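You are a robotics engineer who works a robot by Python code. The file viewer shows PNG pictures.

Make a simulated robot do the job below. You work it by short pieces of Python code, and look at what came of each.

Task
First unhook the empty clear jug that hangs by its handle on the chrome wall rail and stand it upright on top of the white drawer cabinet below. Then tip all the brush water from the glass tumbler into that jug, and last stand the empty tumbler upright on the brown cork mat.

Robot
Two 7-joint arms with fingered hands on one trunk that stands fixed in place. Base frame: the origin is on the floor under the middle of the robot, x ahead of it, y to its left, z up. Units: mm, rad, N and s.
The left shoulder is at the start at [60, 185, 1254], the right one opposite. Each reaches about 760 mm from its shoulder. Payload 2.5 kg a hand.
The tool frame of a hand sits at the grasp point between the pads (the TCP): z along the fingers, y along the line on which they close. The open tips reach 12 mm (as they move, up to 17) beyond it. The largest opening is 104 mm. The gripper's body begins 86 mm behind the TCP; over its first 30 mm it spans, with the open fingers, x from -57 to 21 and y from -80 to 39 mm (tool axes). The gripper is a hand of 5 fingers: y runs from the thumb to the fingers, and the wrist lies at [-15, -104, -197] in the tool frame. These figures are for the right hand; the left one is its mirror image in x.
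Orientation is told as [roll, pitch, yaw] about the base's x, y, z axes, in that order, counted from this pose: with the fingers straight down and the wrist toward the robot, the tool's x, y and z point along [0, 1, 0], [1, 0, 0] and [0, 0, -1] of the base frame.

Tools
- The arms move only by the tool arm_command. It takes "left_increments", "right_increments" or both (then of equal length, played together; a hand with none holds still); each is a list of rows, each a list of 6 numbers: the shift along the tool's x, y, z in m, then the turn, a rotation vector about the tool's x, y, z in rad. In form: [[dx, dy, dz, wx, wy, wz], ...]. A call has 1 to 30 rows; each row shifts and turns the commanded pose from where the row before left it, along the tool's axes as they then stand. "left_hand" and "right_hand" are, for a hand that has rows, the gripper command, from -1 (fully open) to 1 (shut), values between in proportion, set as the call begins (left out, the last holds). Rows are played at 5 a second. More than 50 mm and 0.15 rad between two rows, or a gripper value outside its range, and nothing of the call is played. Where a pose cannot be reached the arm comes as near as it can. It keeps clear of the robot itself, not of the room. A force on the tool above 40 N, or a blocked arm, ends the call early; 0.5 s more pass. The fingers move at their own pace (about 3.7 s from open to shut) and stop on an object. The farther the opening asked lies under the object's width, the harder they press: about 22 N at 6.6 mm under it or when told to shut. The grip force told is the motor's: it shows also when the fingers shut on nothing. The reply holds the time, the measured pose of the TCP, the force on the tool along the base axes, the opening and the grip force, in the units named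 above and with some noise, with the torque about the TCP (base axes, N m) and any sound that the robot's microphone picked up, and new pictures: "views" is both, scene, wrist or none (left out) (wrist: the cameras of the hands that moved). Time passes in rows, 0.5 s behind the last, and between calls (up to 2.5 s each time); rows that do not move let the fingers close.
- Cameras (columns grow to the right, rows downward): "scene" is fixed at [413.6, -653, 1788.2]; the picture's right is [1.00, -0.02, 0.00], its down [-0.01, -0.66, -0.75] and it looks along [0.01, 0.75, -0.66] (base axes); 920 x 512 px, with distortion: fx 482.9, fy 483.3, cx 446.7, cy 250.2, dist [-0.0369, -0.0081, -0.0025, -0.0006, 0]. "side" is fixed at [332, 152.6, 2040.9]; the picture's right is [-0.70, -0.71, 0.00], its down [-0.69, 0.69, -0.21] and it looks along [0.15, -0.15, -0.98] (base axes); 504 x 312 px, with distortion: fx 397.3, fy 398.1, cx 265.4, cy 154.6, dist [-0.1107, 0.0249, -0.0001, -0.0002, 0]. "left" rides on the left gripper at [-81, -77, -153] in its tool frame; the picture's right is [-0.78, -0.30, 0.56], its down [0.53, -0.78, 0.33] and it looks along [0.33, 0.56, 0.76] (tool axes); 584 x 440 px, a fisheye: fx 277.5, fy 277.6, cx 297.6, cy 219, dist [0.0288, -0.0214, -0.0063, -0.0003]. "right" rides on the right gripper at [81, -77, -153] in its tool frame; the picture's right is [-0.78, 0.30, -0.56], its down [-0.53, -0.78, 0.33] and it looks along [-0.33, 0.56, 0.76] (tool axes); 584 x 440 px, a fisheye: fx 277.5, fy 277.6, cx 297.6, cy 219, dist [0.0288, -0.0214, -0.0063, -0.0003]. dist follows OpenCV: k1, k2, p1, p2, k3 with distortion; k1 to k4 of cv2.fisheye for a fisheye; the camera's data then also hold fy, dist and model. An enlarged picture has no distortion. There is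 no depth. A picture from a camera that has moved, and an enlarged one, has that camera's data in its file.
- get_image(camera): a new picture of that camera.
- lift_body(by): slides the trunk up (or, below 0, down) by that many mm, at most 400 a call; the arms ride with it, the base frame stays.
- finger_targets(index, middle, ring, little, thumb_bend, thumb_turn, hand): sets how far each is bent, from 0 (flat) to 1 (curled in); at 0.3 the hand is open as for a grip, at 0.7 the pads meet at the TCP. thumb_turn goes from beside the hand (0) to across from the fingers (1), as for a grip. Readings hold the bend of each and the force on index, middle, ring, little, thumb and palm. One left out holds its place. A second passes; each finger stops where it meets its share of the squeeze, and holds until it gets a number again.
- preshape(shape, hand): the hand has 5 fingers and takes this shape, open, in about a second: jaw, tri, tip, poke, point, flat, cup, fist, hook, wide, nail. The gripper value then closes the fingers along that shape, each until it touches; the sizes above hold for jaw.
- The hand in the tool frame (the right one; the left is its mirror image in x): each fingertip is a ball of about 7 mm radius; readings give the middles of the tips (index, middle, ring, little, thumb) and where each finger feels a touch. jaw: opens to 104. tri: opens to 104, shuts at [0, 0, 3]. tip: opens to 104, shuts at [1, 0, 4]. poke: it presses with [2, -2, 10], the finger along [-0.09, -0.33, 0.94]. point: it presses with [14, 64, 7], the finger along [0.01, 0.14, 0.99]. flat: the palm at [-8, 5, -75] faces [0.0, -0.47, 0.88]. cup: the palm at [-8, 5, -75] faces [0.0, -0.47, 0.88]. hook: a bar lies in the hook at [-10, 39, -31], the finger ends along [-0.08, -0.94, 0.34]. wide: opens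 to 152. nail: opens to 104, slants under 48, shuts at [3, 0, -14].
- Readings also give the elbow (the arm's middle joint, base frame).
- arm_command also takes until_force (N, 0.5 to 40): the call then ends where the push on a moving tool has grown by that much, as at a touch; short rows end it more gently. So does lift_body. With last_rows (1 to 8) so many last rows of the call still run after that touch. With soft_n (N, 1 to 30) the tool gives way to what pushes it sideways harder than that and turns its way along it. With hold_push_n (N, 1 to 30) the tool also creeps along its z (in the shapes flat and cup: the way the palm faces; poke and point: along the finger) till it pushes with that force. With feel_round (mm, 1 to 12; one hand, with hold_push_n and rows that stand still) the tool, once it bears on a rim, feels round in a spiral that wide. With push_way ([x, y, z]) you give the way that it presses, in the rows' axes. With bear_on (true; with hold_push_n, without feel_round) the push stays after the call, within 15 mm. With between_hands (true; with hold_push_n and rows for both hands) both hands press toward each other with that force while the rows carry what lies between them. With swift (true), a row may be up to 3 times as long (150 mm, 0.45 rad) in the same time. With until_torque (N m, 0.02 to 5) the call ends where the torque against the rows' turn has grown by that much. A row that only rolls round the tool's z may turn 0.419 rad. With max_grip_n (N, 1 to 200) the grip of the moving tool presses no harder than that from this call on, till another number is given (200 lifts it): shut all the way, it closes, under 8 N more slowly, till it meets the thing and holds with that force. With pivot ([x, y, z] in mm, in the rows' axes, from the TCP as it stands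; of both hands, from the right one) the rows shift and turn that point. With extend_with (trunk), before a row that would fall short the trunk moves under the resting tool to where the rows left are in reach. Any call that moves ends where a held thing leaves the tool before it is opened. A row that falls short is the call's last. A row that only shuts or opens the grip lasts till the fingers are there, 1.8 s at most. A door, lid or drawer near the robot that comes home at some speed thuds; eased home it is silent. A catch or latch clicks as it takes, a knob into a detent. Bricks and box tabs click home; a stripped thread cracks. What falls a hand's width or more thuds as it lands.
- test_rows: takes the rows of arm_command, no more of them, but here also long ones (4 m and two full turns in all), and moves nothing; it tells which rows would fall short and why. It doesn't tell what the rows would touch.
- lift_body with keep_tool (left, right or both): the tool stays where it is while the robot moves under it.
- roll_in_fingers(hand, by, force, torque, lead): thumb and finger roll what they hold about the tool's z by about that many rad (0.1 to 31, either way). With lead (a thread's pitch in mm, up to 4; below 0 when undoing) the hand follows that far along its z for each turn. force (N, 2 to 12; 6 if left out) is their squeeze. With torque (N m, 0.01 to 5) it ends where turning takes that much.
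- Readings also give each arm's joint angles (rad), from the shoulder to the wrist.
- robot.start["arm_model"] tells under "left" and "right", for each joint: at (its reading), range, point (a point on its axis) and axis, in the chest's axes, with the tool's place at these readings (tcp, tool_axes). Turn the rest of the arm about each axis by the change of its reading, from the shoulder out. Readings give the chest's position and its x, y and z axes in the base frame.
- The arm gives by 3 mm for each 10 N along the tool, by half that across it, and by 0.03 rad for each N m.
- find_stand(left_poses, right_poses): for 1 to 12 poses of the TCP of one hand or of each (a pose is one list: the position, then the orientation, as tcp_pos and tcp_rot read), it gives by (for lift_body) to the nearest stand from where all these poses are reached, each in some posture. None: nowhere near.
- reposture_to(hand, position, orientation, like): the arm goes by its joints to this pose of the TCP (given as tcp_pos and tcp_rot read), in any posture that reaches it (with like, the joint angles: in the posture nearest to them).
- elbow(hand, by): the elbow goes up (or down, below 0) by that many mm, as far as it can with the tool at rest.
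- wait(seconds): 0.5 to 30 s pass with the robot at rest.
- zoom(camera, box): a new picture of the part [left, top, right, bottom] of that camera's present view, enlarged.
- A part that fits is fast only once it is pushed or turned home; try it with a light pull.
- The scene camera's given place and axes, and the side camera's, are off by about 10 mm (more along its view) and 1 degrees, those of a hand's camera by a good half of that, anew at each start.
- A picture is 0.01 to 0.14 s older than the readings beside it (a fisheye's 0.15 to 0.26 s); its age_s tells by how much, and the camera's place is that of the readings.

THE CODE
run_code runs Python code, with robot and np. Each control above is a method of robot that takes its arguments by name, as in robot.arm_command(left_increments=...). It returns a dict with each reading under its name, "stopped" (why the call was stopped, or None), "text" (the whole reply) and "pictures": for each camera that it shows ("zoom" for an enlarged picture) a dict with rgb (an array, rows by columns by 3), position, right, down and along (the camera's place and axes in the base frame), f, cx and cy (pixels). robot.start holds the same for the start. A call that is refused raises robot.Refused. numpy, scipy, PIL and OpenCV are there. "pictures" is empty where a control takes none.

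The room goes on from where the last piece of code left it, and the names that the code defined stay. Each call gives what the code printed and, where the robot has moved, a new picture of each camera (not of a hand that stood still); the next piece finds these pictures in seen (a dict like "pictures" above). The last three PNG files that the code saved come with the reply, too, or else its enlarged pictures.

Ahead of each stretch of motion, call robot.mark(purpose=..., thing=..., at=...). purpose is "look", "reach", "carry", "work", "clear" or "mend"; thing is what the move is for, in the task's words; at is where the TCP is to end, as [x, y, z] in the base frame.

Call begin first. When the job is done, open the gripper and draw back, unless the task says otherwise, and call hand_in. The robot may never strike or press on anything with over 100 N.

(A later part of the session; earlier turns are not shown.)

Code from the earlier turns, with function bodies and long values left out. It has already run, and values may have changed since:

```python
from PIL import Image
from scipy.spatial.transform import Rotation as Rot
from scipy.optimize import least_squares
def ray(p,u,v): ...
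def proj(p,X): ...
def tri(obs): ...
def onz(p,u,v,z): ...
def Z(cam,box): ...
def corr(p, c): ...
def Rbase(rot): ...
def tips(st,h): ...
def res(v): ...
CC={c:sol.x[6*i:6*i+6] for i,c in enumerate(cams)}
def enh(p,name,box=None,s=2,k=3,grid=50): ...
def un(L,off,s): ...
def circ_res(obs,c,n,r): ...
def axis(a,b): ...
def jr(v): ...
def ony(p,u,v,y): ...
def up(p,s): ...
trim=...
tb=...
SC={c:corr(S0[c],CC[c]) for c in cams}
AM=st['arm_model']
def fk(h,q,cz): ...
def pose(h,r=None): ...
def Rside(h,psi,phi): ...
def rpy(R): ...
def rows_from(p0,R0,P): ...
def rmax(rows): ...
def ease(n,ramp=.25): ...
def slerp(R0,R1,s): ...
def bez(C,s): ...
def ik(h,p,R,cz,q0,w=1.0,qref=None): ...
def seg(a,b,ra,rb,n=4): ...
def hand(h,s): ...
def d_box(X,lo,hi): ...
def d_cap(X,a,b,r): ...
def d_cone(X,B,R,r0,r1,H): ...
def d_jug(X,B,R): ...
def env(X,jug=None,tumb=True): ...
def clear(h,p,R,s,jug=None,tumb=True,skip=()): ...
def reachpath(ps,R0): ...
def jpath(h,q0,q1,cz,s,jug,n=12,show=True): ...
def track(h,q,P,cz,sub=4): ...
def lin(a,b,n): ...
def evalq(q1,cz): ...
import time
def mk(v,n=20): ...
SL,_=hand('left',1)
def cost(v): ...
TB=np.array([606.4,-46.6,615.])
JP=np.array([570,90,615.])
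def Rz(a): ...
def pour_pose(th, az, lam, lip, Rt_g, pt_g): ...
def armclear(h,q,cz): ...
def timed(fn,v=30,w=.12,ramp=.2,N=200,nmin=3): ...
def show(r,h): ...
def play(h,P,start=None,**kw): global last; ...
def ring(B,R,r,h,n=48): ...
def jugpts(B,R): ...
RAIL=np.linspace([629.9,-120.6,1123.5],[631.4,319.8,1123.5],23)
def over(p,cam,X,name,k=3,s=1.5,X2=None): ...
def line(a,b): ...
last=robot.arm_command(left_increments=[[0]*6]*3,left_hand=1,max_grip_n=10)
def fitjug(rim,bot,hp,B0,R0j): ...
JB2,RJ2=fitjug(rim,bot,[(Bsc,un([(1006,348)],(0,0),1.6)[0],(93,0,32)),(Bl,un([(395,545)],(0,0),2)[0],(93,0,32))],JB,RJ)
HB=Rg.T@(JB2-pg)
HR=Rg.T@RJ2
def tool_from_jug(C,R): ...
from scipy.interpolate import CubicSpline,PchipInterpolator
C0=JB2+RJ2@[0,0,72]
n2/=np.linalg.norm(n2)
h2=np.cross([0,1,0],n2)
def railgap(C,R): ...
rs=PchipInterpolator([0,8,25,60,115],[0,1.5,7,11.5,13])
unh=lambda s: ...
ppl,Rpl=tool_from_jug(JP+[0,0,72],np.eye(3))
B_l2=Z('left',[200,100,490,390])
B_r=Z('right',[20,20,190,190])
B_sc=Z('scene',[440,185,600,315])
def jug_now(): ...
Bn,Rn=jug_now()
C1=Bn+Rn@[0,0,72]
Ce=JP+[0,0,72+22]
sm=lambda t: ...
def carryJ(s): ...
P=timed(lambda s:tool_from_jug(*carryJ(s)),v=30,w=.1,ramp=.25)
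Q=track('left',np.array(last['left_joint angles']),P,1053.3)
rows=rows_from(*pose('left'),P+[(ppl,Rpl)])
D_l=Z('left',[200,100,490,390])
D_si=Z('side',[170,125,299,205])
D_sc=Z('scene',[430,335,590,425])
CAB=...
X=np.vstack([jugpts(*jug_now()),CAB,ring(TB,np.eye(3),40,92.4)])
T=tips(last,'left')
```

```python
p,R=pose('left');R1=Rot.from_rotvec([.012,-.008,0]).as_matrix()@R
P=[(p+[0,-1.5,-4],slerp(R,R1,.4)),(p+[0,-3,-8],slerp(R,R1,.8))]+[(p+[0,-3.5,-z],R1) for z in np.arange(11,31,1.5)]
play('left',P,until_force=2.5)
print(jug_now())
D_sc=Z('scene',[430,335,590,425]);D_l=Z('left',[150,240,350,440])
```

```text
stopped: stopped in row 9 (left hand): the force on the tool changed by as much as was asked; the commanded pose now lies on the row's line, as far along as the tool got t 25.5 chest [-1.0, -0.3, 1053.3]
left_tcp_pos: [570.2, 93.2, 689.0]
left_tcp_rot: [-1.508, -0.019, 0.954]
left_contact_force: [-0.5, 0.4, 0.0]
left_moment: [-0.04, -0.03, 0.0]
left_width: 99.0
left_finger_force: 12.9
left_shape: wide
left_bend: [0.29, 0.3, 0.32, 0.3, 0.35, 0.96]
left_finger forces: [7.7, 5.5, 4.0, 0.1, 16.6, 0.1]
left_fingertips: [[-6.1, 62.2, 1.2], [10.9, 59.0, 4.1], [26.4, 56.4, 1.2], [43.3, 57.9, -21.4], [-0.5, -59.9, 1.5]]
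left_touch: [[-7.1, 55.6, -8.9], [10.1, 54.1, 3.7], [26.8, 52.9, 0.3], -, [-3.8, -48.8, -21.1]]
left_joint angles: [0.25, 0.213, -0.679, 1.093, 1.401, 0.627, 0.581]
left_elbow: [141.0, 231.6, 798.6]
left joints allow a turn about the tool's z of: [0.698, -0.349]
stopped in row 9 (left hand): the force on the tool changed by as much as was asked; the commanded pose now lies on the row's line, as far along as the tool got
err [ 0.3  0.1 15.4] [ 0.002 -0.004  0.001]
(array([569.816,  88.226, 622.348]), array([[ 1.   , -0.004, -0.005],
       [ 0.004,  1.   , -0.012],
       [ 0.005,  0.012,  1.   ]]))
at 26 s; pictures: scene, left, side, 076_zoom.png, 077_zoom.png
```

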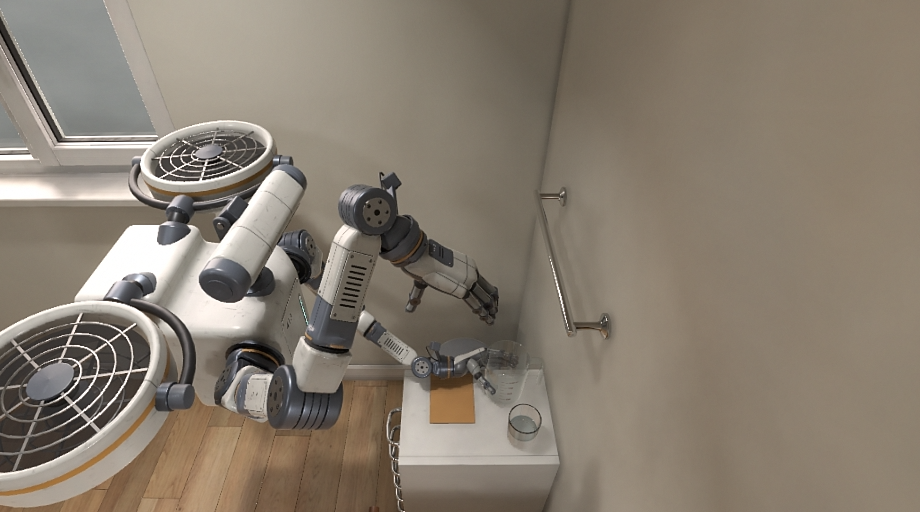

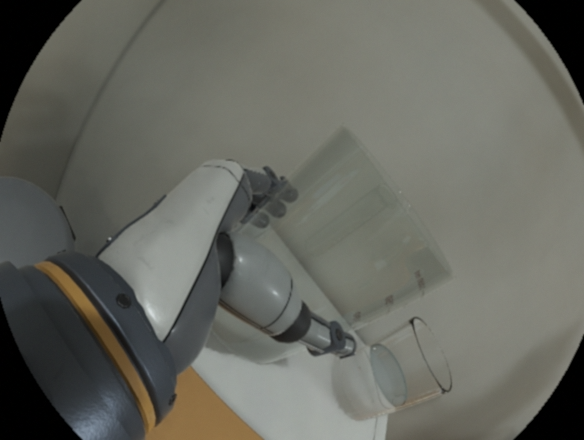

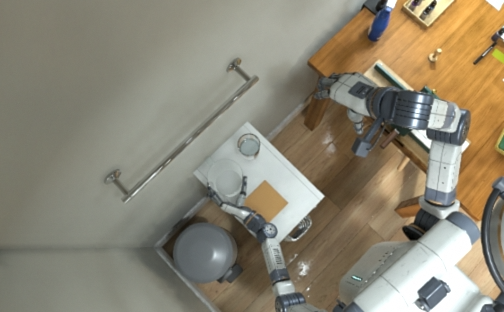

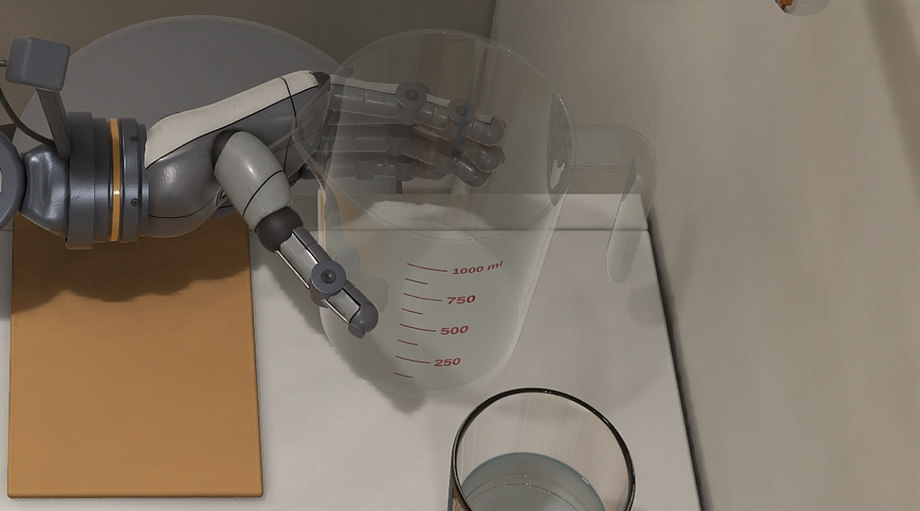

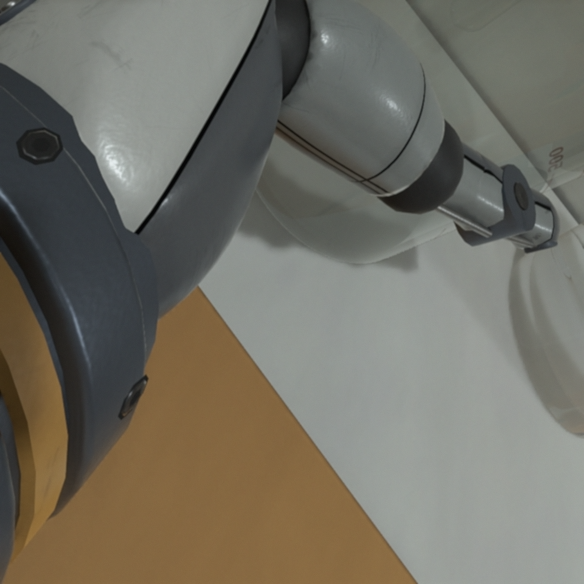

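```python
E_l=Z('left',[320,300,470,440]);El=corr(E_l,CC['left'])
Dl=corr(D_l,CC['left'])
for u,v in((199,287),(415,583)):
    o,d=ray(Dl,u,v);print('mat edge',o+d*(489-o[0])/d[0])
Image.fromarray(up(E_l,2)).save('a.png')
```

```text
mat edge [489.     91.896 631.307]
mat edge [489.      2.664 630.478]
at 26 s; pictures: a.png
```

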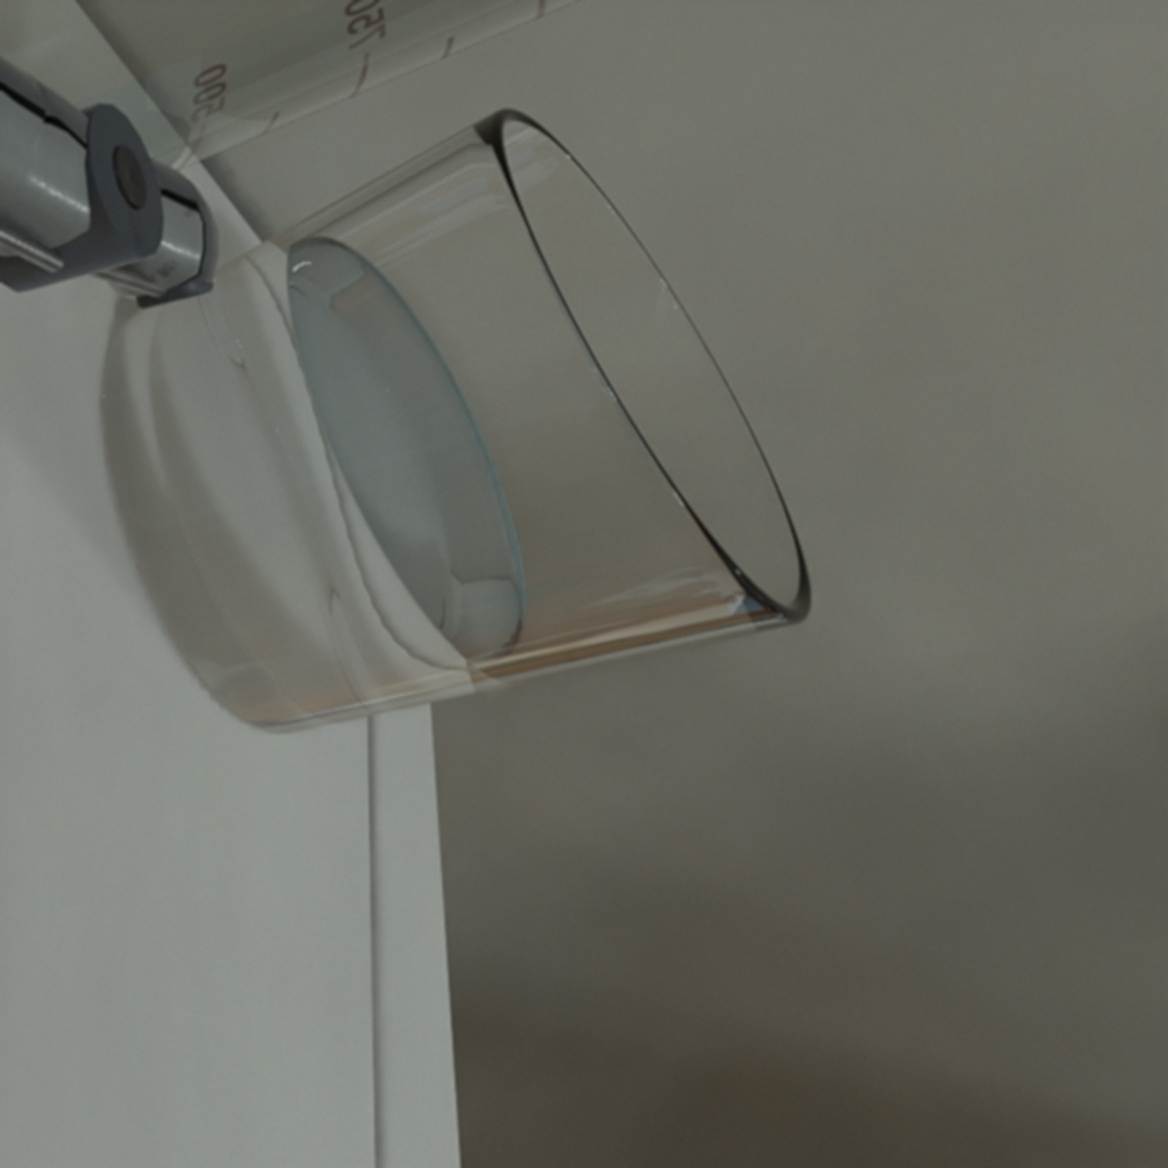

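```python
rimL=[(El,un([(505,108),(476,128),(811,595),(795,624),(572,154),(675,294),(765,455),(540,255),(612,392),(680,503)],(0,0),2))]
botL=[(El,un([(100,410),(118,520),(160,620),(215,700),(112,330)],(0,0),2))]
def px_res(obs,c,r,sc=1):
    out=[];X=ring(np.array(c,float),np.eye(3),r,0,1440)
    for p,L in obs:
        for u,v in L:
            o,d=ray(p,u,v);out.append(np.linalg.norm(np.cross(X-o,d),axis=1).min()*sc)
    return out
s=least_squares(lambda v:px_res(rimL,v[:3],v[3])+px_res(trim,v[:3],v[3],.5),[606,-47,710,40],diff_step=1e-4);print(s.x,np.std(s.fun));TV2=s.x
s=least_squares(lambda v:px_res(botL,np.r_[TV2[:2],v[0]],v[1])+px_res(tb,np.r_[TV2[:2],v[0]],v[1],.5),[620,35],diff_step=1e-4);print(s.x,np.std(s.fun))
```

```text
[606.471 -46.129 712.091  40.032] 0.6180049219718894
[623.54   36.709] 0.3538054382143847
at 26 s; pictures: none, as the robot has not moved
```

```python
ZC=621.;TB=np.array([606.4,-46.3,ZC]);JP=np.array([571,92,ZC])
def env(X,jug=None,tumb=True):
    D={'wall':700-X[:,0],'lwall':535-X[:,1],'rail':d_cap(X,(631,-121,1123.5),(631,320,1123.5),8),'cab':d_box(X,(255,-119,0),(695,160,ZC)),'mat':d_box(X,(371,-9,610),(489,150,ZC+5.5)),
    'bench':d_box(X,(-300,-1000,0),(670,-400,765)),'crank':d_cap(X,(279,-318,858),(279,-400,858),12),'press':d_box(X,(220,-560,750),(340,-390,880))}
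    if jug is not None:D['jug']=d_jug(X,*jug)
    if tumb is not False:D['tumb']=d_cone(X,TB if tumb is True else tumb,np.eye(3),37,40,91)
    return D
I3=np.eye(3);p,R=pose('left');pe=np.array([455,320,830.]);Re=Rz(-15)@R
P=timed(lambda s:(bez([p,p-R[:,2]*110+[0,0,15],[455,230,760],pe],s),slerp(R,Re,sm((s-.2)/.8))),v=32,ramp=.35)
print([clear('left',a,b,1,(JP,I3))[0] for a,b in P]);print(track('left',np.array(last['left_joint angles']),P,1053.3)[-1])
t=robot.test_rows(left_increments=rows_from(p,R,P))['text'];print(t)
if t.startswith('every'):
    robot.mark(purpose='clear',thing='clear jug',at=[455,320,830])
    last=robot.arm_command(left_increments=[[0]*6],left_hand=-1);show(last,'left')
    if last['left_width']>140: play('left',P)
```

```text
[('jug', (7.9, 'thumb')), ('mat', (14.7, 'palm')), ('mat', (21.1, 'palm')), ('mat', (33.3, 'wrist')), ('cab', (51.9, 'wrist')), ('jug', (74.6, 'thumb')), ('jug', (93.5, 'thumb')), ('jug', (114.9, 'thumb')), ('jug', (137.8, 'thumb')), ('lwall', (146.0, 'wrist')), ('lwall', (119.5, 'wrist')), ('lwall', (99.8, 'wrist')), ('lwall', (88.1, 'wrist')), ('lwall', (84.2, 'wrist'))]
[-0.375  1.408 -0.388  1.759  1.354  0.67   1.4  ]
every row is in reach
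left fingertips at the last pose, as now bent (base frame): [[504.0, 358.0, 837.0], [503.0, 355.0, 820.0], [498.0, 357.0, 804.0], [485.0, 375.0, 789.0], [410.0, 280.0, 829.0]]
stopped: None t 26.8 chest [-1.0, -0.3, 1053.3]
left_tcp_pos: [570.0, 93.0, 688.8]
left_tcp_rot: [-1.505, -0.019, 0.953]
left_contact_force: [-0.4, 0.0, 0.0]
left_mean force: [-0.13, -0.05, -0.04]
left_moment: [0.02, -0.02, 0.02]
left_width: 152.1
left_finger_force: 0.1
left_shape: wide
left_bend: [0.14, 0.16, 0.13, 0.0, 0.0, 1.0]
left_finger forces: [0.0, 0.0, 0.0, 0.0, 0.0, 0.0]
left_fingertips: [[-6.7, 82.3, -12.8], [10.3, 82.8, -13.1], [27.0, 83.6, -15.5], [46.5, 78.4, -37.8], [-0.4, -84.2, -15.2]]
left_joint angles: [0.25, 0.213, -0.677, 1.094, 1.401, 0.625, 0.579]
left_elbow: [141.0, 231.6, 798.6]
left joints allow a turn about the tool's z of: [0.698, -0.349]
stopped: None t 29.9 chest [-1.0, -0.3, 1053.3]
left_tcp_pos: [454.0, 319.9, 828.6]
left_tcp_rot: [-1.512, -0.018, 0.694]
left_contact_force: [-0.6, -0.1, 0.3]
left_moment: [-0.01, 0.03, -0.04]
left_width: 152.1
left_finger_force: 0.0
left_shape: wide
left_bend: [0.14, 0.16, 0.13, 0.0, 0.0, 1.0]
left_finger forces: [0.0, 0.0, 0.0, 0.0, 0.0, 0.1]
left_fingertips: [[-6.7, 82.3, -12.8], [10.3, 82.8, -13.1], [27.4, 83.7, -17.3], [46.5, 78.4, -37.8], [-0.4, -84.2, -15.2]]
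left_joint angles: [-0.363, 1.395, -0.396, 1.749, 1.339, 0.667, 1.41]
left_elbow: [58.3, 447.4, 992.6]
left joints allow a turn about the tool's z of: [1.745, -1.047]
err [-1.  -0.1 -1.4] [-0.004 -0.002  0.002]
at 30 s; pictures: scene, left, side
```

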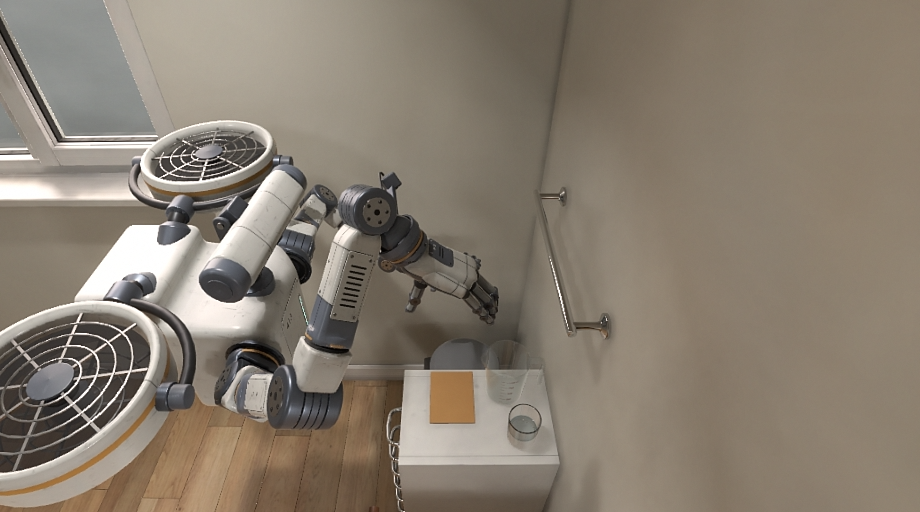

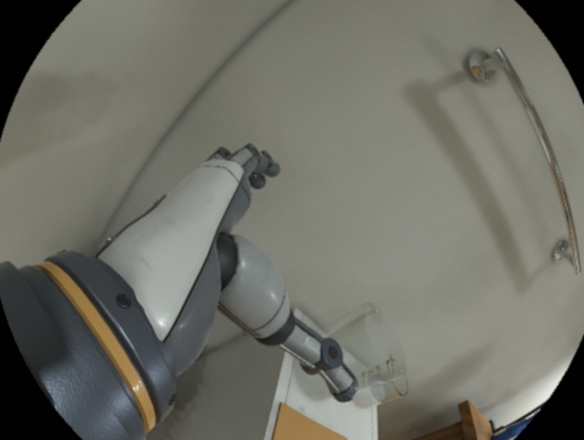

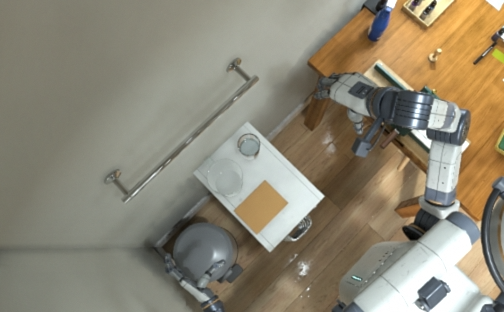

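```python
G_l=Z('left',[300,285,440,425]);G_si=Z('side',[170,125,299,205]);G_r=Z('right',[80,135,210,265])
X=np.vstack([jugpts(JP,I3),ring(TB,I3,40,91)])
over(G_l,'left',X,'a.png',s=1.6,k=4);over(G_si,'side',X,'b.png',s=2,k=4);over(G_r,'right',X,'c.png',s=1.6,k=4)
CZ=1053.3;qr0=np.array(last['right_joint angles']);print(qr0,pose('right')[0])
SR,NR=hand('right',0)
def evalr(qa,q1,n=16):
    a=fk('right',qa,CZ)[0];b=fk('right',q1,CZ)[0];dl=[];mx=[];bd=[]
    for t in np.linspace(0,1,n+1):
        p,R,P,_=fk('right',qa*(1-t)+q1*t,CZ);X=p+SR[:,:3]@R.T
        A=np.vstack([seg(P[1],P[3],50,52,5),seg(P[3],P[5],52,42,5)]);XX=np.vstack([X,A[:,:3]]);rr=np.r_[SR[:,3],A[:,3]]
        dl.append(d_cap(p[None],a,b,0)[0]);mx.append(min((d-rr).min() for d in env(XX,(JP,I3)).values()))
        bd.append((d_box(X,(-300,-140,CZ-120),(190,140,CZ+350))-SR[:,3]).min())
    return np.array(dl),np.array(mx),np.array(bd)
Rt_g=Rside('right',0,18);pt_g=np.array([4,0,54.]);psi=45
RTG=Rz(psi)@Rt_g;PTG=TB+Rz(psi)@pt_g
for off in([0,0,0],[-40,0,80],[-60,0,200],[-80,0,300]):
    pp=PTG-RTG[:,2]*100+off
    q1,e=ik('right',pp,RTG,CZ,np.array([0.2,0.4,-.3,1.5,1.2,0.3,0.4]));dl,mx,bd=evalr(qr0,q1);print(pp.round(),q1.round(2),round(e,1),dl.max().round(),mx.min().round(),bd.min().round())
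```

```text
[ 2.365  0.55  -1.225  1.243 -1.585  2.009 -2.429] [ 415.4 -156.  1236.4]
[ 542. -111.  706.] [ 0.21  0.55 -0.76  1.56  2.26  0.51 -0.2 ] 0.0 190.0 -17.0 83.0
[ 502. -111.  786.] [ 0.22  0.78 -0.83  2.    2.56  0.78 -0.39] 0.0 197.0 -7.0 56.0
[ 482. -111.  906.] [-0.02 -0.25  0.06  2.38  0.12 -1.06  1.03] 0.0 316.0 61.0 44.0
[ 462. -111. 1006.] [ 0.37 -0.04 -0.04  2.51  0.07 -1.57  1.34] 9.3 320.0 51.0 36.0
at 30 s; pictures: a.png, b.png, c.png
```

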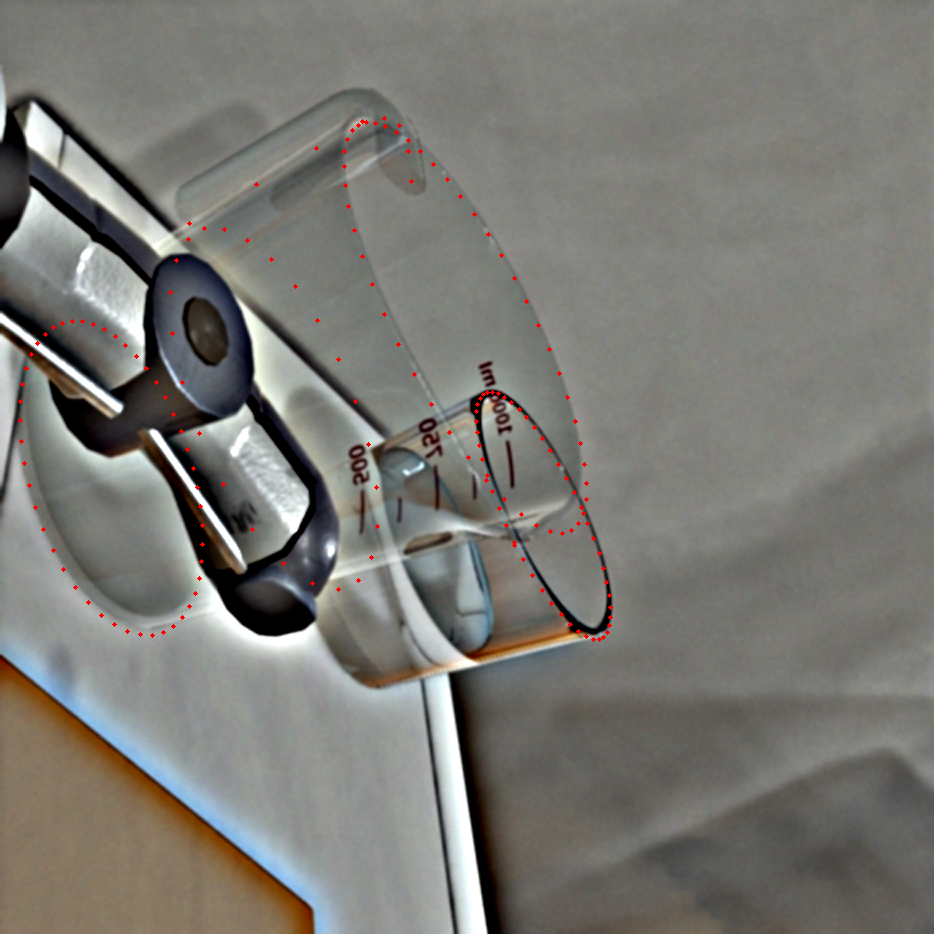

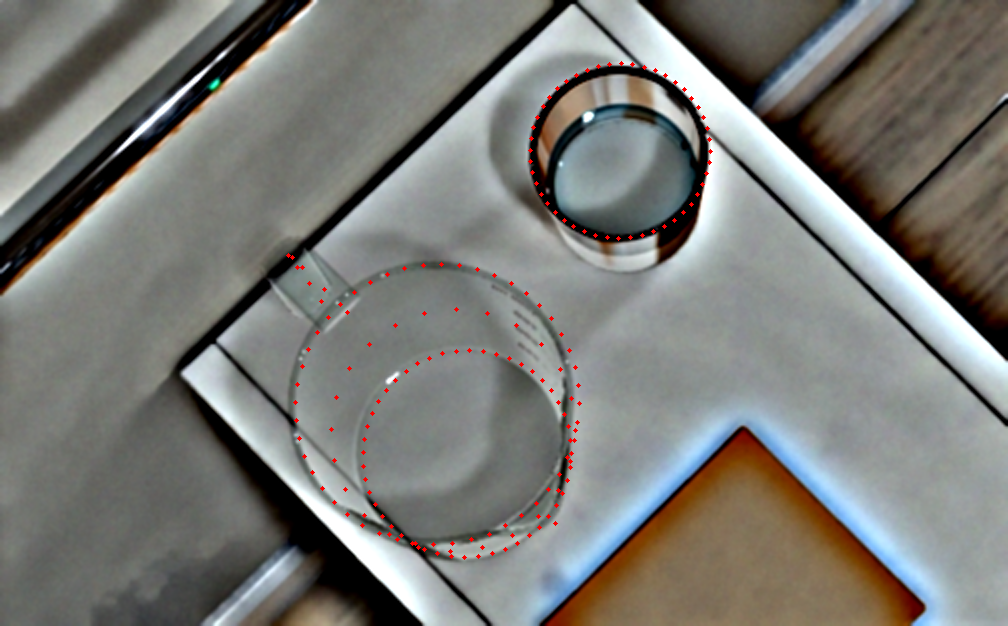

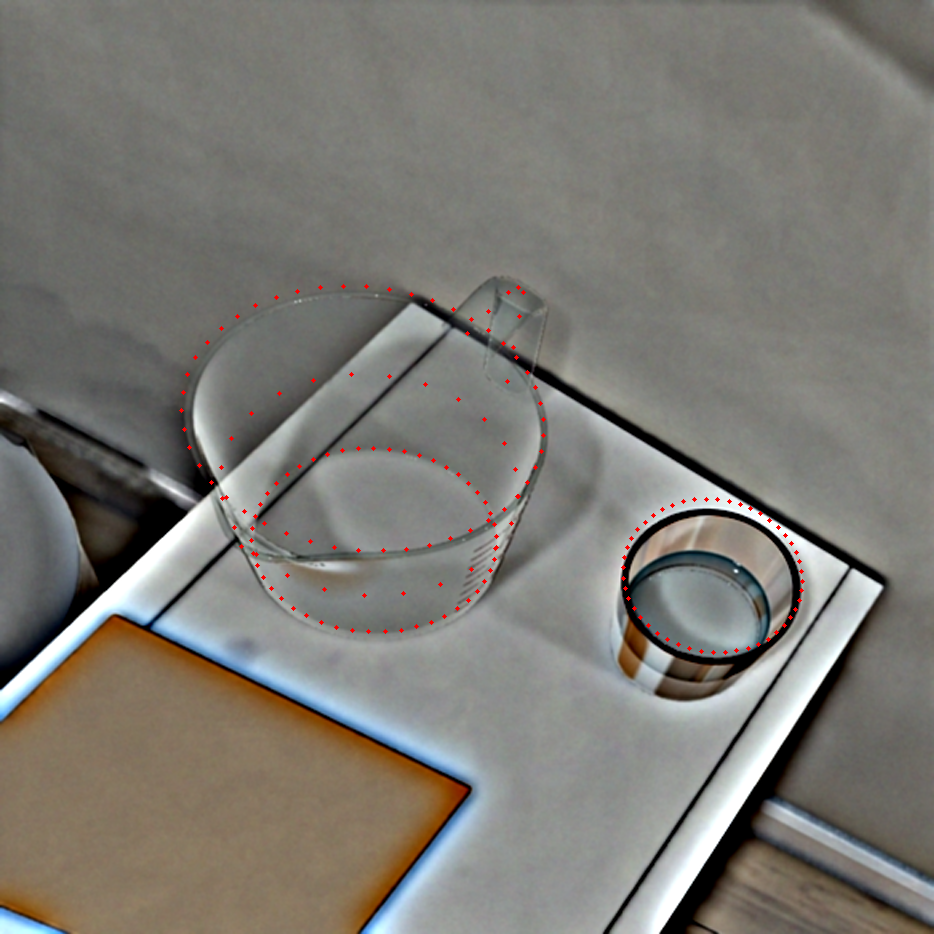

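```python
JP=np.array([572,93.5,ZC])
print('LED',tri([(SC['scene'],301,303),(SC['side'],357,278)]))
lo,hi=np.array(AM['right']['range']).T
PRT=PTG-RTG[:,2]*100
def c2(q):
    dl,mx,bd=evalr(qr0,q);p,R,P,_=fk('right',q,CZ)
    return np.r_[np.maximum(0,dl-160)/5,np.maximum(0,75-mx)/5,np.maximum(0,50-bd)/5,(p-PRT)/100,Rot.from_matrix(R@RTG.T).as_rotvec()*1.5,max(0,abs(q[4]-1.0)-.8)]
for q0 in([0.0,0.4,-.3,1.8,1.2,0.3,0.4],[-0.2,0.6,-.6,1.8,1.8,0.8,0.0],[-0.2,0.3,0,2.0,0.2,0.3,1.0]):
    s=least_squares(c2,q0,bounds=(lo,hi),max_nfev=40);q=s.x;dl,mx,bd=evalr(qr0,q,40);p,R,P,_=fk('right',q,CZ)
    print(q.round(2),round(s.cost,2),p.round(),Rot.from_matrix(R@RTG.T).as_rotvec(),P[3].round(),dl.max().round(),mx.min().round(),bd.min().round())
```

```text
LED (array([ 103.437,   47.545, 1022.472]), array([2.454, 2.454]))
[ 0.08  0.13 -0.59  1.46  1.6   0.73 -0.19] 421.04 [540. -73. 738.] [-0.18  -0.245 -0.251] [  98. -210.  786.] 220.0 17.0 83.0
[ 0.01 -0.23 -1.19  1.16  1.31  1.38 -0.55] 5.09 [380. 136. 742.] [-0.586 -0.371 -0.209] [  70. -105.  795.] 162.0 72.0 54.0
[-0.06 -0.09  0.12  1.03  0.9   1.59 -0.68] 344.96 [ 343. -369.  691.] [-1.46   0.149 -1.314] [  64. -162.  784.] 193.0 -3.0 83.0
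at 30 s; pictures: none, as the robot has not moved
```

```python
q1,e=ik('right',PRT,RTG,CZ,np.array([0.2,0.3,-.3,1.5,1.2,0.3,0.4]));print(q1)
jpath('right',qr0,q1,CZ,0,(JP,I3),n=14)
rng=np.random.default_rng(0);out=[];t0=time.time()
while time.time()-t0<40:
    pp=np.array([rng.uniform(380,540),rng.uniform(-200,20),rng.uniform(730,900)]);ps_,ph_,ro=rng.uniform(15,90),rng.uniform(-15,50),rng.uniform(-.8,.8)
    RR=Rside('right',ps_,ph_)@Rot.from_rotvec(np.array([0,.6,.8])*ro).as_matrix()
    q,e=ik('right',pp,RR,CZ,np.array([0,rng.uniform(0,.8),rng.uniform(-.8,0),1.8,rng.uniform(0,2),rng.uniform(-.5,.5),0.4]))
    if e>1 or q[1]<0:continue
    dl,mx,bd=evalr(qr0,q);out.append((max(0,dl.max()-170)+max(0,70-mx.min())+max(0,20-bd.min()),pp.round(),np.round([ps_,ph_,ro],1),q.round(2),dl.max().round(),mx.min().round(),bd.min().round()))
out.sort(key=lambda x:x[0]);print(len(out))
for o in out[:15]:print(*o)
```

```text
[ 0.207  0.542 -0.753  1.556  2.256  0.505 -0.211]
0.0 [ 415. -156. 1236.] 0 ('rail', (178.8, 'index')) [ 224. -310. 1229.]
0.07 [ 406.  -94. 1190.] 61 ('rail', (152.1, 'ring')) [ 248. -310. 1203.]
0.14 [ 380.  -42. 1166.] 120 ('rail', (163.0, 'ring')) [ 269. -310. 1172.]
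0.21 [ 349.   -6. 1168.] 166 ('rail', (184.5, 'middle')) [ 284. -310. 1140.]
0.29 [ 331.   11. 1190.] 189 ('rail', (167.8, 'wrist')) [ 295. -311. 1105.]
0.36 [ 335.    9. 1223.] 184 ('rail', (124.9, 'wrist')) [ 300. -311. 1069.]
0.43 [ 367.  -10. 1249.] 155 ('rail', (72.1, 'cam')) [ 299. -311. 1032.]
0.5 [ 421.  -38. 1256.] 120 ('rail', (42.7, 'cam')) [ 293. -311.  997.]
0.57 [ 488.  -71. 1231.] 109 ('rail', (87.5, 'cam')) [ 282. -311.  962.]
0.64 [ 552. -101. 1174.] 128 ('rail', (28.5, 'thumb')) [ 266. -311.  930.]
0.71 [ 601. -123. 1089.] 148 ('rail', (36.8, 'index')) [ 244. -312.  900.]
0.79 [ 625. -134.  988.] 146 ('rail', (63.3, 'index')) [ 219. -312.  874.]
0.86 [ 620. -134.  882.] 118 ('wall', (46.1, 'middle')) [ 190. -312.  852.]
0.93 [ 590. -125.  785.] 66 ('tumb', (43.2, 'thumb')) [ 158. -312.  835.]
1.0 [ 542. -111.  706.] 0 ('tumb', (56.2, 'index')) [ 124. -313.  823.]
277
32.70114683026719 [ 394. -162.  858.] [64.9 36.4  0.4] [-0.31  1.71 -0.33  2.49  2.86  0.57  0.14] 150.0 37.0 50.0
33.113603414772626 [ 441. -128.  899.] [73.6 16.6 -0.1] [ 0.69  1.44 -1.11  2.22  2.64  0.18 -0.1 ] 166.0 37.0 83.0
53.101028597385735 [ 434. -191.  882.] [42.1 19.2 -0.3] [-0.01  1.4  -0.54  2.5   2.8   0.94 -0.45] 190.0 50.0 6.0
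59.911589755488265 [ 443. -117.  861.] [82.1 12.3 -0.5] [ 0.72  1.33 -1.19  2.03  0.86  0.15  1.22] 124.0 10.0 83.0
60.0536405610754 [ 442. -135.  874.] [76.6 24.5 -0.2] [-0.04  1.06 -0.13  2.18  1.17 -0.49  1.  ] 161.0 10.0 83.0
61.913551088013804 [ 425. -160.  875.] [65.9 19.9  0.5] [-0.28  1.44 -0.33  2.3   2.48  0.34  0.56] 145.0 8.0 83.0
63.161752741483696 [ 402. -100.  828.] [88.5 29.2  0.2] [ 0.03  1.17 -0.44  2.14  1.41 -0.33  0.97] 151.0 7.0 83.0
74.17597042929344 [ 448. -134.  837.] [81.3 15.5 -0.4] [ 0.59  1.31 -1.09  1.96  0.55  0.16  1.55] 122.0 -4.0 83.0
76.15827060451034 [416. -69. 873.] [70.8 -7.   0. ] [-0.18  0.79 -0.43  2.12  1.2   0.15  1.04] 170.0 -6.0 59.0
80.10077083886787 [387.  15. 807.] [78.7 -4.1  0.7] [-0.02  0.63 -0.85  1.89  0.98  0.29  1.74] 150.0 -10.0 71.0
80.63023880582062 [ 503. -173.  846.] [45.2 17.   0.3] [ 0.21  1.05 -0.72  2.13  2.72  0.72 -0.05] 185.0 4.0 50.0
81.56550882700861 [ 477. -152.  801.] [75.5 41.6 -0.2] [ 0.19  0.91 -0.32  2.    0.93 -0.75  0.87] 178.0 -4.0 83.0
85.27682210211037 [ 385. -141.  877.] [68.   2.3  0.1] [-0.61  1.07 -0.04  2.27  1.27  0.2   1.16] 148.0 -15.0 59.0
85.34927654166444 [ 405. -150.  807.] [78.9 27.3 -0.4] [-0.32  1.09 -0.07  2.15  1.36 -0.33  0.47] 152.0 -15.0 83.0
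87.25059901762762 [ 474. -165.  899.] [69.2  7.1  0.7] [-0.08  1.11 -0.3   2.05  2.31  0.    0.84] 161.0 -17.0 83.0
at 30 s; pictures: none, as the robot has not moved
```

```python
TS=np.vstack([ring(np.zeros(3),I3,37+3*h/91,h,36) for h in np.linspace(0,91,12)])
SRc,NRc=hand('right',-.5)
def pour_clear(p,R,B,Rt):
    dh=d_jug(p+SRc[:,:3]@R.T,JP,I3)-SRc[:,3];return d_jug(B+TS@Rt.T,JP,I3).min(),dh.min(),str(NRc[dh.argmin()])
def dvec(az):return np.array([np.cos(np.radians(az)),np.sin(np.radians(az)),0])
for az,lam in((100,50),(100,40),(100,30),(105,45)):
    o_=[]
    for th,o in((0,80),(15,62),(30,42),(45,26),(55,22),(70,20),(85,17),(100,12),(115,8),(125,5)):
        for h in range(0,130):
            c=pour_clear(*pour_pose(th,az,lam,JP+[0,0,145+h]-dvec(az)*o,Rt_g,pt_g))
            if min(c[:2])>=12:break
        o_.append((th,h,c[2] if c[1]<c[0] else 'glass'))
    print(az,lam,o_)
```

```text
100 50 [(0, 0, 'thumb'), (15, 58, 'thumb'), (30, 58, 'thumb'), (45, 53, 'thumb'), (55, 48, 'thumb'), (70, 39, 'thumb'), (85, 28, 'thumb'), (100, 18, 'thumb'), (115, 12, 'glass'), (125, 12, 'glass')]
100 40 [(0, 0, 'thumb'), (15, 49, 'thumb'), (30, 54, 'thumb'), (45, 50, 'thumb'), (55, 44, 'thumb'), (70, 34, 'thumb'), (85, 24, 'thumb'), (100, 13, 'thumb'), (115, 12, 'glass'), (125, 12, 'glass')]
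100 30 [(0, 0, 'glass'), (15, 32, 'glass'), (30, 51, 'glass'), (45, 48, 'glass'), (55, 39, 'glass'), (70, 27, 'thumb'), (85, 17, 'thumb'), (100, 12, 'glass'), (115, 12, 'glass'), (125, 12, 'glass')]
105 45 [(0, 0, 'thumb'), (15, 55, 'thumb'), (30, 57, 'thumb'), (45, 51, 'thumb'), (55, 46, 'thumb'), (70, 37, 'thumb'), (85, 26, 'thumb'), (100, 16, 'thumb'), (115, 12, 'glass'), (125, 12, 'glass')]
at 30 s; pictures: none, as the robot has not moved
```

```python
az,lam=100,45
KF=np.array([(0,85,25),(15,62,58),(30,42,61),(45,27,56),(55,23,50),(70,20,40),(85,17,29),(100,13,20),(115,9,16),(122,7,15)],float)
fo=PchipInterpolator(KF[:,0],KF[:,1]);fh=PchipInterpolator(KF[:,0],KF[:,2])
def pp_(th):return pour_pose(th,az,lam,JP+[0,0,145+float(fh(th))]-dvec(az)*float(fo(th)),Rt_g,pt_g)
MAT=np.array([430,70,ZC+5.5]);psm=62
PM,RM=MAT+Rz(psm)@pt_g,Rz(psm)@Rt_g
JOB=lin((PRT,RTG),(PTG,RTG),3)+lin((PTG,RTG),pp_(0)[:2],3)+[pp_(t)[:2] for t in np.linspace(10,122,14)]+[pp_(t)[:2] for t in np.linspace(112,40,8)]+lin(pp_(40)[:2],(PM+[0,-40,100],RM),6)+lin((PM+[0,-40,100],RM),(PM,RM),3)+lin((PM,RM),(PM-RM[:,2]*90+[0,0,60],RM),3)
def ik_q2(h,p,R,q0,q2):
    lo,hi=np.array(AM[h]['range']).T
    def f(q):
        pp,RR,_,_=fk(h,q,CZ);return np.r_[pp-p,200*Rot.from_matrix(RR@R.T).as_rotvec(),50*(q[1]-q2)]
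    return least_squares(f,q0,bounds=(lo,hi)).x
for q2,q5 in((0.1,0.5),(0.1,2.3),(0.25,2.3),(0.4,2.3),(0.25,-.8),(0.4,-.8)):
    q=ik_q2('right',PRT,RTG,np.array([0,q2,-.4,1.55,q5,0.2*np.sign(q5-1),1.6-q5]),q2);Q=track('right',q,JOB,CZ,3)
    print(q.round(2),armclear('right',q,CZ),min(armclear('right',x,CZ)[::-1] for x in Q),'min q2',Q[:,1].min().round(2))
    for i in(2,5,10,14,19,27,36,39):print('    ',i,Q[i].round(2),fk('right',Q[i],CZ)[2][3].round())
```

```text
[-0.02  0.1  -0.15  1.56 -0.05 -0.21  1.53] ('cab', 100) (59, 'cab') min q2 -0.2
     2 [ 0.28 -0.17 -0.03  1.03 -0.23 -0.    1.44] [ 154. -138.  804.]
     5 [ 0.28  0.11 -0.36  1.42  0.05 -0.33  1.54] [ 153. -207.  800.]
     10 [ 0.4  -0.01 -0.56  1.65 -0.5  -0.85  1.24] [ 180. -171.  811.]
     14 [ 0.51 -0.06 -0.78  1.53 -0.8  -1.02  1.  ] [ 203. -155.  825.]
     19 [ 0.64 -0.2  -1.06  1.19 -1.1  -1.16  0.7 ] [ 224. -114.  850.]
     27 [ 0.38 -0.   -0.53  1.65 -0.45 -0.82  1.28] [ 177. -174.  809.]
     36 [-0.22 -0.08 -0.42  1.58 -0.32 -0.09  1.53] [  20. -155.  787.]
     39 [-0.38  0.26 -0.42  2.15 -0.15 -0.38  1.6 ] [ -20. -246.  802.]
[-0.01  0.14 -0.2   1.55  2.86  0.21 -1.33] ('cab', 99) (31, 'crank') min q2 -0.17
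     2 [ 0.28 -0.17 -0.03  1.03  2.65  0.01 -1.44] [ 154. -138.  804.]
     5 [ 0.37  0.27 -0.6   1.42  2.86  0.35 -1.04] [ 170. -246.  813.]
     10 [ 0.64  0.25 -0.94  1.64  2.73  1.02 -1.48] [ 229. -237.  848.]
     14 [ 0.79  0.13 -1.16  1.53  2.57  1.25 -1.84] [ 257. -203.  868.]
     19 [ 0.91 -0.11 -1.45  1.19  2.41  1.39 -2.25] [ 272. -135.  892.]
     27 [ 0.62  0.27 -0.91  1.65  2.75  0.97 -1.43] [ 224. -241.  845.]
     36 [-0.14  0.06 -0.59  1.58  2.11  0.21 -0.72] [  39. -190.  784.]
     39 [-0.2   0.53 -0.68  2.15  2.51  0.52 -0.83] [  29. -311.  816.]
[ 0.02  0.25 -0.32  1.56  2.59  0.26 -0.93] ('crank', 96) (24, 'crank') min q2 -0.17
     2 [ 0.28 -0.17 -0.04  1.03  2.25  0.01 -1.03] [ 154. -139.  804.]
     5 [ 0.39  0.29 -0.64  1.42  2.81  0.36 -0.95] [ 174. -252.  817.]
     10 [ 0.67  0.27 -0.97  1.64  2.74  1.03 -1.45] [ 233. -241.  852.]
     14 [ 0.81  0.15 -1.2   1.53  2.59  1.27 -1.81] [ 262. -206.  873.]
     19 [ 0.94 -0.11 -1.48  1.19  2.44  1.41 -2.23] [ 276. -135.  897.]
     27 [ 0.65  0.29 -0.95  1.65  2.76  0.99 -1.39] [ 229. -246.  850.]
     36 [-0.11  0.1  -0.64  1.58  2.05  0.25 -0.61] [  46. -200.  783.]
     39 [-0.17  0.56 -0.72  2.15  2.47  0.54 -0.77] [  36. -317.  818.]
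[ 0.09  0.4  -0.51  1.56  2.34  0.37 -0.5 ] ('bench', 73) (1, 'crank') min q2 -0.11
     2 [ 0.31 -0.01 -0.33  1.03  1.75  0.18 -0.23] [ 162. -176.  802.]
     5 [ 0.45  0.37 -0.78  1.42  2.69  0.4  -0.69] [ 186. -269.  828.]
     10 [ 0.79  0.33 -1.14  1.64  2.79  1.08 -1.3 ] [ 251. -257.  875.]
     14 [ 0.93  0.18 -1.35  1.53  2.69  1.33 -1.69] [ 280. -215.  897.]
     19 [ 1.04 -0.11 -1.63  1.19  2.59  1.47 -2.14] [ 290. -136.  918.]
     27 [ 0.77  0.35 -1.11  1.65  2.8   1.04 -1.24] [ 247. -262.  873.]
     36 [ 0.08  0.29 -0.95  1.58  2.    0.5  -0.29] [  93. -245.  791.]
     39 [-0.    0.69 -0.93  2.15  2.36  0.67 -0.51] [  72. -344.  834.]
[ 0.02  0.25 -0.32  1.56 -0.55 -0.26  2.21] ('crank', 96) (24, 'crank') min q2 -0.17
     2 [ 0.28 -0.17 -0.04  1.03 -0.89 -0.01  2.11] [ 154. -139.  804.]
     5 [ 0.39  0.29 -0.64  1.42 -0.33 -0.36  2.19] [ 174. -252.  817.]
     10 [ 0.67  0.27 -0.97  1.65 -0.4  -1.03  1.69] [ 233. -241.  852.]
     14 [ 0.81  0.15 -1.2   1.53 -0.55 -1.27  1.33] [ 262. -206.  873.]
     19 [ 0.94 -0.11 -1.48  1.19 -0.7  -1.41  0.91] [ 276. -135.  897.]
     27 [ 0.65  0.29 -0.95  1.65 -0.38 -0.99  1.75] [ 229. -246.  850.]
     36 [-0.11  0.1  -0.64  1.58 -1.09 -0.25  2.53] [  46. -200.  783.]
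     39 [-0.17  0.56 -0.72  2.15 -0.67 -0.54  2.38] [  35. -317.  818.]
[ 0.09  0.4  -0.51  1.56 -0.8  -0.37  2.64] ('bench', 73) (1, 'crank') min q2 -0.11
     2 [ 0.31 -0.01 -0.33  1.03 -1.39 -0.18  2.9 ] [ 162. -176.  802.]
     5 [ 0.45  0.37 -0.78  1.42 -0.45 -0.4   2.45] [ 186. -269.  828.]
     10 [ 0.79  0.33 -1.14  1.65 -0.35 -1.08  1.84] [ 251. -257.  875.]
     14 [ 0.93  0.18 -1.35  1.53 -0.45 -1.33  1.45] [ 280. -215.  897.]
     19 [ 1.04 -0.11 -1.63  1.19 -0.55 -1.47  1.  ] [ 290. -136.  918.]
     27 [ 0.77  0.35 -1.11  1.65 -0.34 -1.04  1.9 ] [ 247. -262.  873.]
     36 [ 0.08  0.29 -0.95  1.58 -1.14 -0.5   2.86] [  93. -245.  791.]
     39 [-0.    0.69 -0.93  2.15 -0.78 -0.67  2.63] [  72. -344.  834.]
at 30 s; pictures: none, as the robot has not moved
```

```python
qT=ik_q2('right',PRT,RTG,np.array([0,0,-.05,1.55,0.3,-0.25,1.2]),0.0);print(qT)
def qbez(v,s):return bez([qr0,qr0+(qT-qr0)/3+v[:7],qr0+(qT-qr0)*2/3+v[7:],qT],s)
pl_,Rl_=pose('left');XL=pl_+SL[:,:3]@Rl_.T
def allclear(q):
    p,R,P,_=fk('right',q,CZ);X=p+SR[:,:3]@R.T
    A=np.vstack([seg(P[1],P[3],50,52,5),seg(P[3],P[5],52,42,6)]);XX=np.vstack([X,A[:,:3]]);rr=np.r_[SR[:,3],A[:,3]]
    D=env(XX,(JP,I3));D['tumb']=D['tumb']+25;D['cab']=D['cab']+35
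    k=min(D,key=lambda k:(D[k]-rr).min())
    return (D[k]-rr).min(),(d_box(X,(-300,-140,CZ-120),(150,140,CZ+350))-SR[:,3]).min(),p,k
def c3(v):
    Q=np.array([qbez(v,s) for s in np.linspace(0,1,25)[1:]]);C=[allclear(q) for q in Q];Pp=np.array([c[2] for c in C])
    return np.r_[v*.4,[max(0,80-c[0])/10 for c in C],[max(0,80-c[1])/10 for c in C],np.diff(Pp,axis=0).ravel()/70,np.maximum(0,Q-hi+.05).sum(1)*10]
s=least_squares(c3,np.zeros(14),max_nfev=30);v3=s.x;print(v3,s.cost)
def rpath(v):return timed(lambda s:fk('right',qbez(v,s),CZ)[:2],v=60,w=.146,ramp=.05)
P=rpath(v3);Q=track('right',qr0,P,CZ,2);print(len(P))
for q in Q[::2]:
    c=allclear(q);print(q.round(2),round(c[0]),c[3],round(c[1]),c[2].round())
print(Q[-1])
```

```text
[-0.026  0.    -0.043  1.557  0.323 -0.221  1.044]
[-0.064 -0.227  1.023  0.09  -0.082  0.549 -0.205 -1.441 -0.689  0.12   0.294 -0.515  1.334 -0.021] 3.2873414765290403
51
[ 2.35  0.54 -1.21  1.25 -1.56  2.   -2.41] 178 rail 121 [ 413. -146. 1235.]
[ 2.28  0.51 -1.13  1.27 -1.42  1.92 -2.28] 175 rail 125 [ 401.  -90. 1225.]
[ 2.17  0.49 -1.05  1.31 -1.27  1.83 -2.15] 179 rail 142 [ 383.  -40. 1210.]
[ 2.04  0.47 -1.    1.34 -1.13  1.74 -2.03] 185 rail 155 [ 365.   -4. 1195.]
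[ 1.91  0.47 -0.97  1.37 -0.99  1.66 -1.92] 194 rail 145 [ 349.   21. 1181.]
[ 1.77  0.46 -0.96  1.4  -0.86  1.59 -1.83] 186 crank 142 [ 338.   37. 1169.]
[ 1.63  0.46 -0.95  1.43 -0.73  1.52 -1.74] 160 crank 145 [ 331.   47. 1159.]
[ 1.49  0.46 -0.95  1.45 -0.61  1.46 -1.66] 126 crank 156 [ 328.   52. 1150.]
[ 1.35  0.46 -0.96  1.48 -0.48  1.41 -1.58] 93 crank 154 [ 330.   53. 1140.]
[ 1.22  0.46 -0.96  1.5  -0.36  1.36 -1.51] 60 crank 144 [ 336.   52. 1130.]
[ 1.09  0.46 -0.97  1.52 -0.23  1.32 -1.44] 30 crank 137 [ 345.   48. 1119.]
[ 0.97  0.46 -0.98  1.54 -0.1   1.29 -1.37] 6 crank 136 [ 357.   43. 1106.]
[ 0.85  0.46 -0.99  1.56  0.03  1.27 -1.29] -10 crank 143 [ 371.   36. 1090.]
[ 0.75  0.45 -1.    1.58  0.16  1.25 -1.21] -10 crank 155 [ 387.   28. 1071.]
[ 0.65  0.45 -1.01  1.59  0.3   1.23 -1.12] 2 crank 167 [ 404.   18. 1048.]
[ 0.56  0.45 -1.01  1.6   0.44  1.22 -1.03] 20 crank 177 [ 421.    7. 1022.]
[ 0.48  0.45 -1.01  1.61  0.58  1.2  -0.93] 34 crank 187 [438.  -4. 993.]
[ 0.4   0.45 -1.01  1.61  0.73  1.18 -0.81] 49 crank 188 [454. -16. 960.]
[ 0.34  0.45 -1.    1.62  0.88  1.15 -0.7 ] 62 crank 190 [469. -28. 925.]
[ 0.29  0.46 -0.98  1.62  1.03  1.11 -0.57] 70 bench 181 [482. -40. 888.]
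[ 0.24  0.46 -0.96  1.61  1.18  1.05 -0.45] 67 bench 173 [494. -52. 850.]
[ 0.21  0.47 -0.93  1.61  1.35  0.97 -0.32] 65 bench 170 [505. -64. 812.]
[ 0.19  0.49 -0.9   1.6   1.53  0.86 -0.22] 62 bench 176 [515. -76. 776.]
[ 0.18  0.5  -0.85  1.58  1.74  0.73 -0.14] 58 bench 191 [525. -89. 743.]
[ 0.2   0.53 -0.8   1.57  2.03  0.59 -0.14] 54 bench 210 [ 535. -103.  716.]
[ 0.23  0.56 -0.8   1.56  2.25  0.53 -0.17] 49 crank 214 [ 542. -111.  706.]
[ 0.232  0.564 -0.797  1.556  2.253  0.529 -0.172]
at 30 s; pictures: none, as the robot has not moved
```

```python
def c4(v):
    P=[fk('right',qbez(v,s),CZ)[:2] for s in np.linspace(0,1,27)[1:]];Q=track('right',qr0,P,CZ,1)
    C=[allclear(q) for q in Q[6:]];Pp=np.array([p for p,R in P])
    return np.r_[v*.3,[max(0,75-c[0])/12 for c in C],[max(0,70-c[1])/12 for c in C],np.diff(Pp,axis=0).ravel()/70,max(0,abs(Q[-1,1])-.05)*6]
t0=time.time();R4=[]
for v0 in(v3,v3+np.r_[0,-.3,.5,0,0,-1,0,0,0,.3,0,0,-2,0]):
    s=least_squares(c4,v0,max_nfev=16,x_scale=.3);P=rpath(s.x);Q=track('right',qr0,P,CZ,2);R4.append(s.x)
    print(s.x,s.cost,len(P),Q[-1].round(2),min(allclear(q)[0] for q in Q),np.linalg.norm(np.diff([p for p,R in P],axis=0),axis=1).sum(),time.time()-t0)
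```

```text
[ 0.152 -1.438  0.107 -1.597  0.307  0.699 -0.406 -0.994 -0.057  0.13   0.434 -0.274  1.362 -0.149] 4.498032702526349 50 [ 0.07  0.36 -0.46  1.56  2.38  0.34 -0.59] 72.01459309746163 985.6765502052306 7.220186233520508
[-1.116 -0.657  0.824 -0.355  0.272  0.581  0.495 -1.118 -1.467  0.677  0.43  -0.449  0.144 -0.853] 4.441652376287787 51 [ 0.03  0.27 -0.35  1.56  2.53  0.27 -0.85] 70.01459893386834 969.6568781338814 14.95176076889038
at 30 s; pictures: none, as the robot has not moved
```

```python
def c4(v):
    P=[fk('right',qbez(v,s),CZ)[:2] for s in np.linspace(0,1,27)[1:]];Q=track('right',qr0,P,CZ,1)
    C=[allclear(q) for q in Q[6:]];Pp=np.array([p for p,R in P])
    return np.r_[v*.2,[max(0,70-c[0])/12 for c in C],[max(0,70-c[1])/12 for c in C],np.diff(Pp,axis=0).ravel()/70,max(0,abs(Q[-1,1])-.0)*12]
t0=time.time();R5=[]
for v0 in(R4[1],R4[0],R4[1]+np.r_[0,0,0,0,0,0,0,0,0,0,0,1.5,-.5,1.5],R4[1]+np.r_[0,0,0,0,1,0,1,0,0,0,.5,1.,-2,1.]):
    s=least_squares(c4,v0,max_nfev=18,x_scale=.3);P=rpath(s.x);Q=track('right',qr0,P+JOB,CZ,2);R5.append(s.x);n=len(P)
    print(s.x,s.cost,n,Q[n-1].round(2),min(allclear(q)[0] for q in Q[:n]),np.linalg.norm(np.diff([p for p,R in P],axis=0),axis=1).sum(),min(armclear('right',x,CZ)[::-1] for x in Q[n:]),time.time()-t0)
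    if time.time()-t0>40:break
```

```text
[-1.114 -0.648  0.825 -0.375  0.253  0.56   0.499 -1.114 -1.461  0.668  0.419 -0.467  0.165 -0.858] 5.7346407192141475 51 [ 0.03  0.27 -0.35  1.56  2.53  0.27 -0.85] 66.1607819378636 959.7364742544196 (13, 'crank') 6.352156400680542
[ 0.188 -1.296  0.188 -1.551  0.358  0.695 -0.377 -1.158 -0.083 -0.072  0.4   -0.243  1.297 -0.133] 3.7013009338650824 50 [ 0.07  0.36 -0.46  1.56  2.38  0.34 -0.59] 67.69959394224512 917.3269420754978 (0, 'crank') 16.89983057975769
[-1.115 -0.616  0.723 -0.248  0.169  0.289  0.529 -1.17  -1.241  0.628  0.736  0.566 -0.639  0.531] 6.521531717367962 51 [ 0.03  0.27 -0.34  1.56  2.55  0.27 -0.88] 66.01230219339328 1054.252170527463 (16, 'crank') 25.549302101135254
[-1.08  -0.259  0.409 -1.377  1.461  0.379  1.116 -1.3   -1.316  0.507  1.428  0.074 -0.97  -0.178] 4.424164214494259 50 [ 0.    0.18 -0.24  1.56  2.78  0.23 -1.2 ] -12.477048877761778 784.2760251478028 (30, 'crank') 39.01226210594177
at 30 s; pictures: none, as the robot has not moved
```

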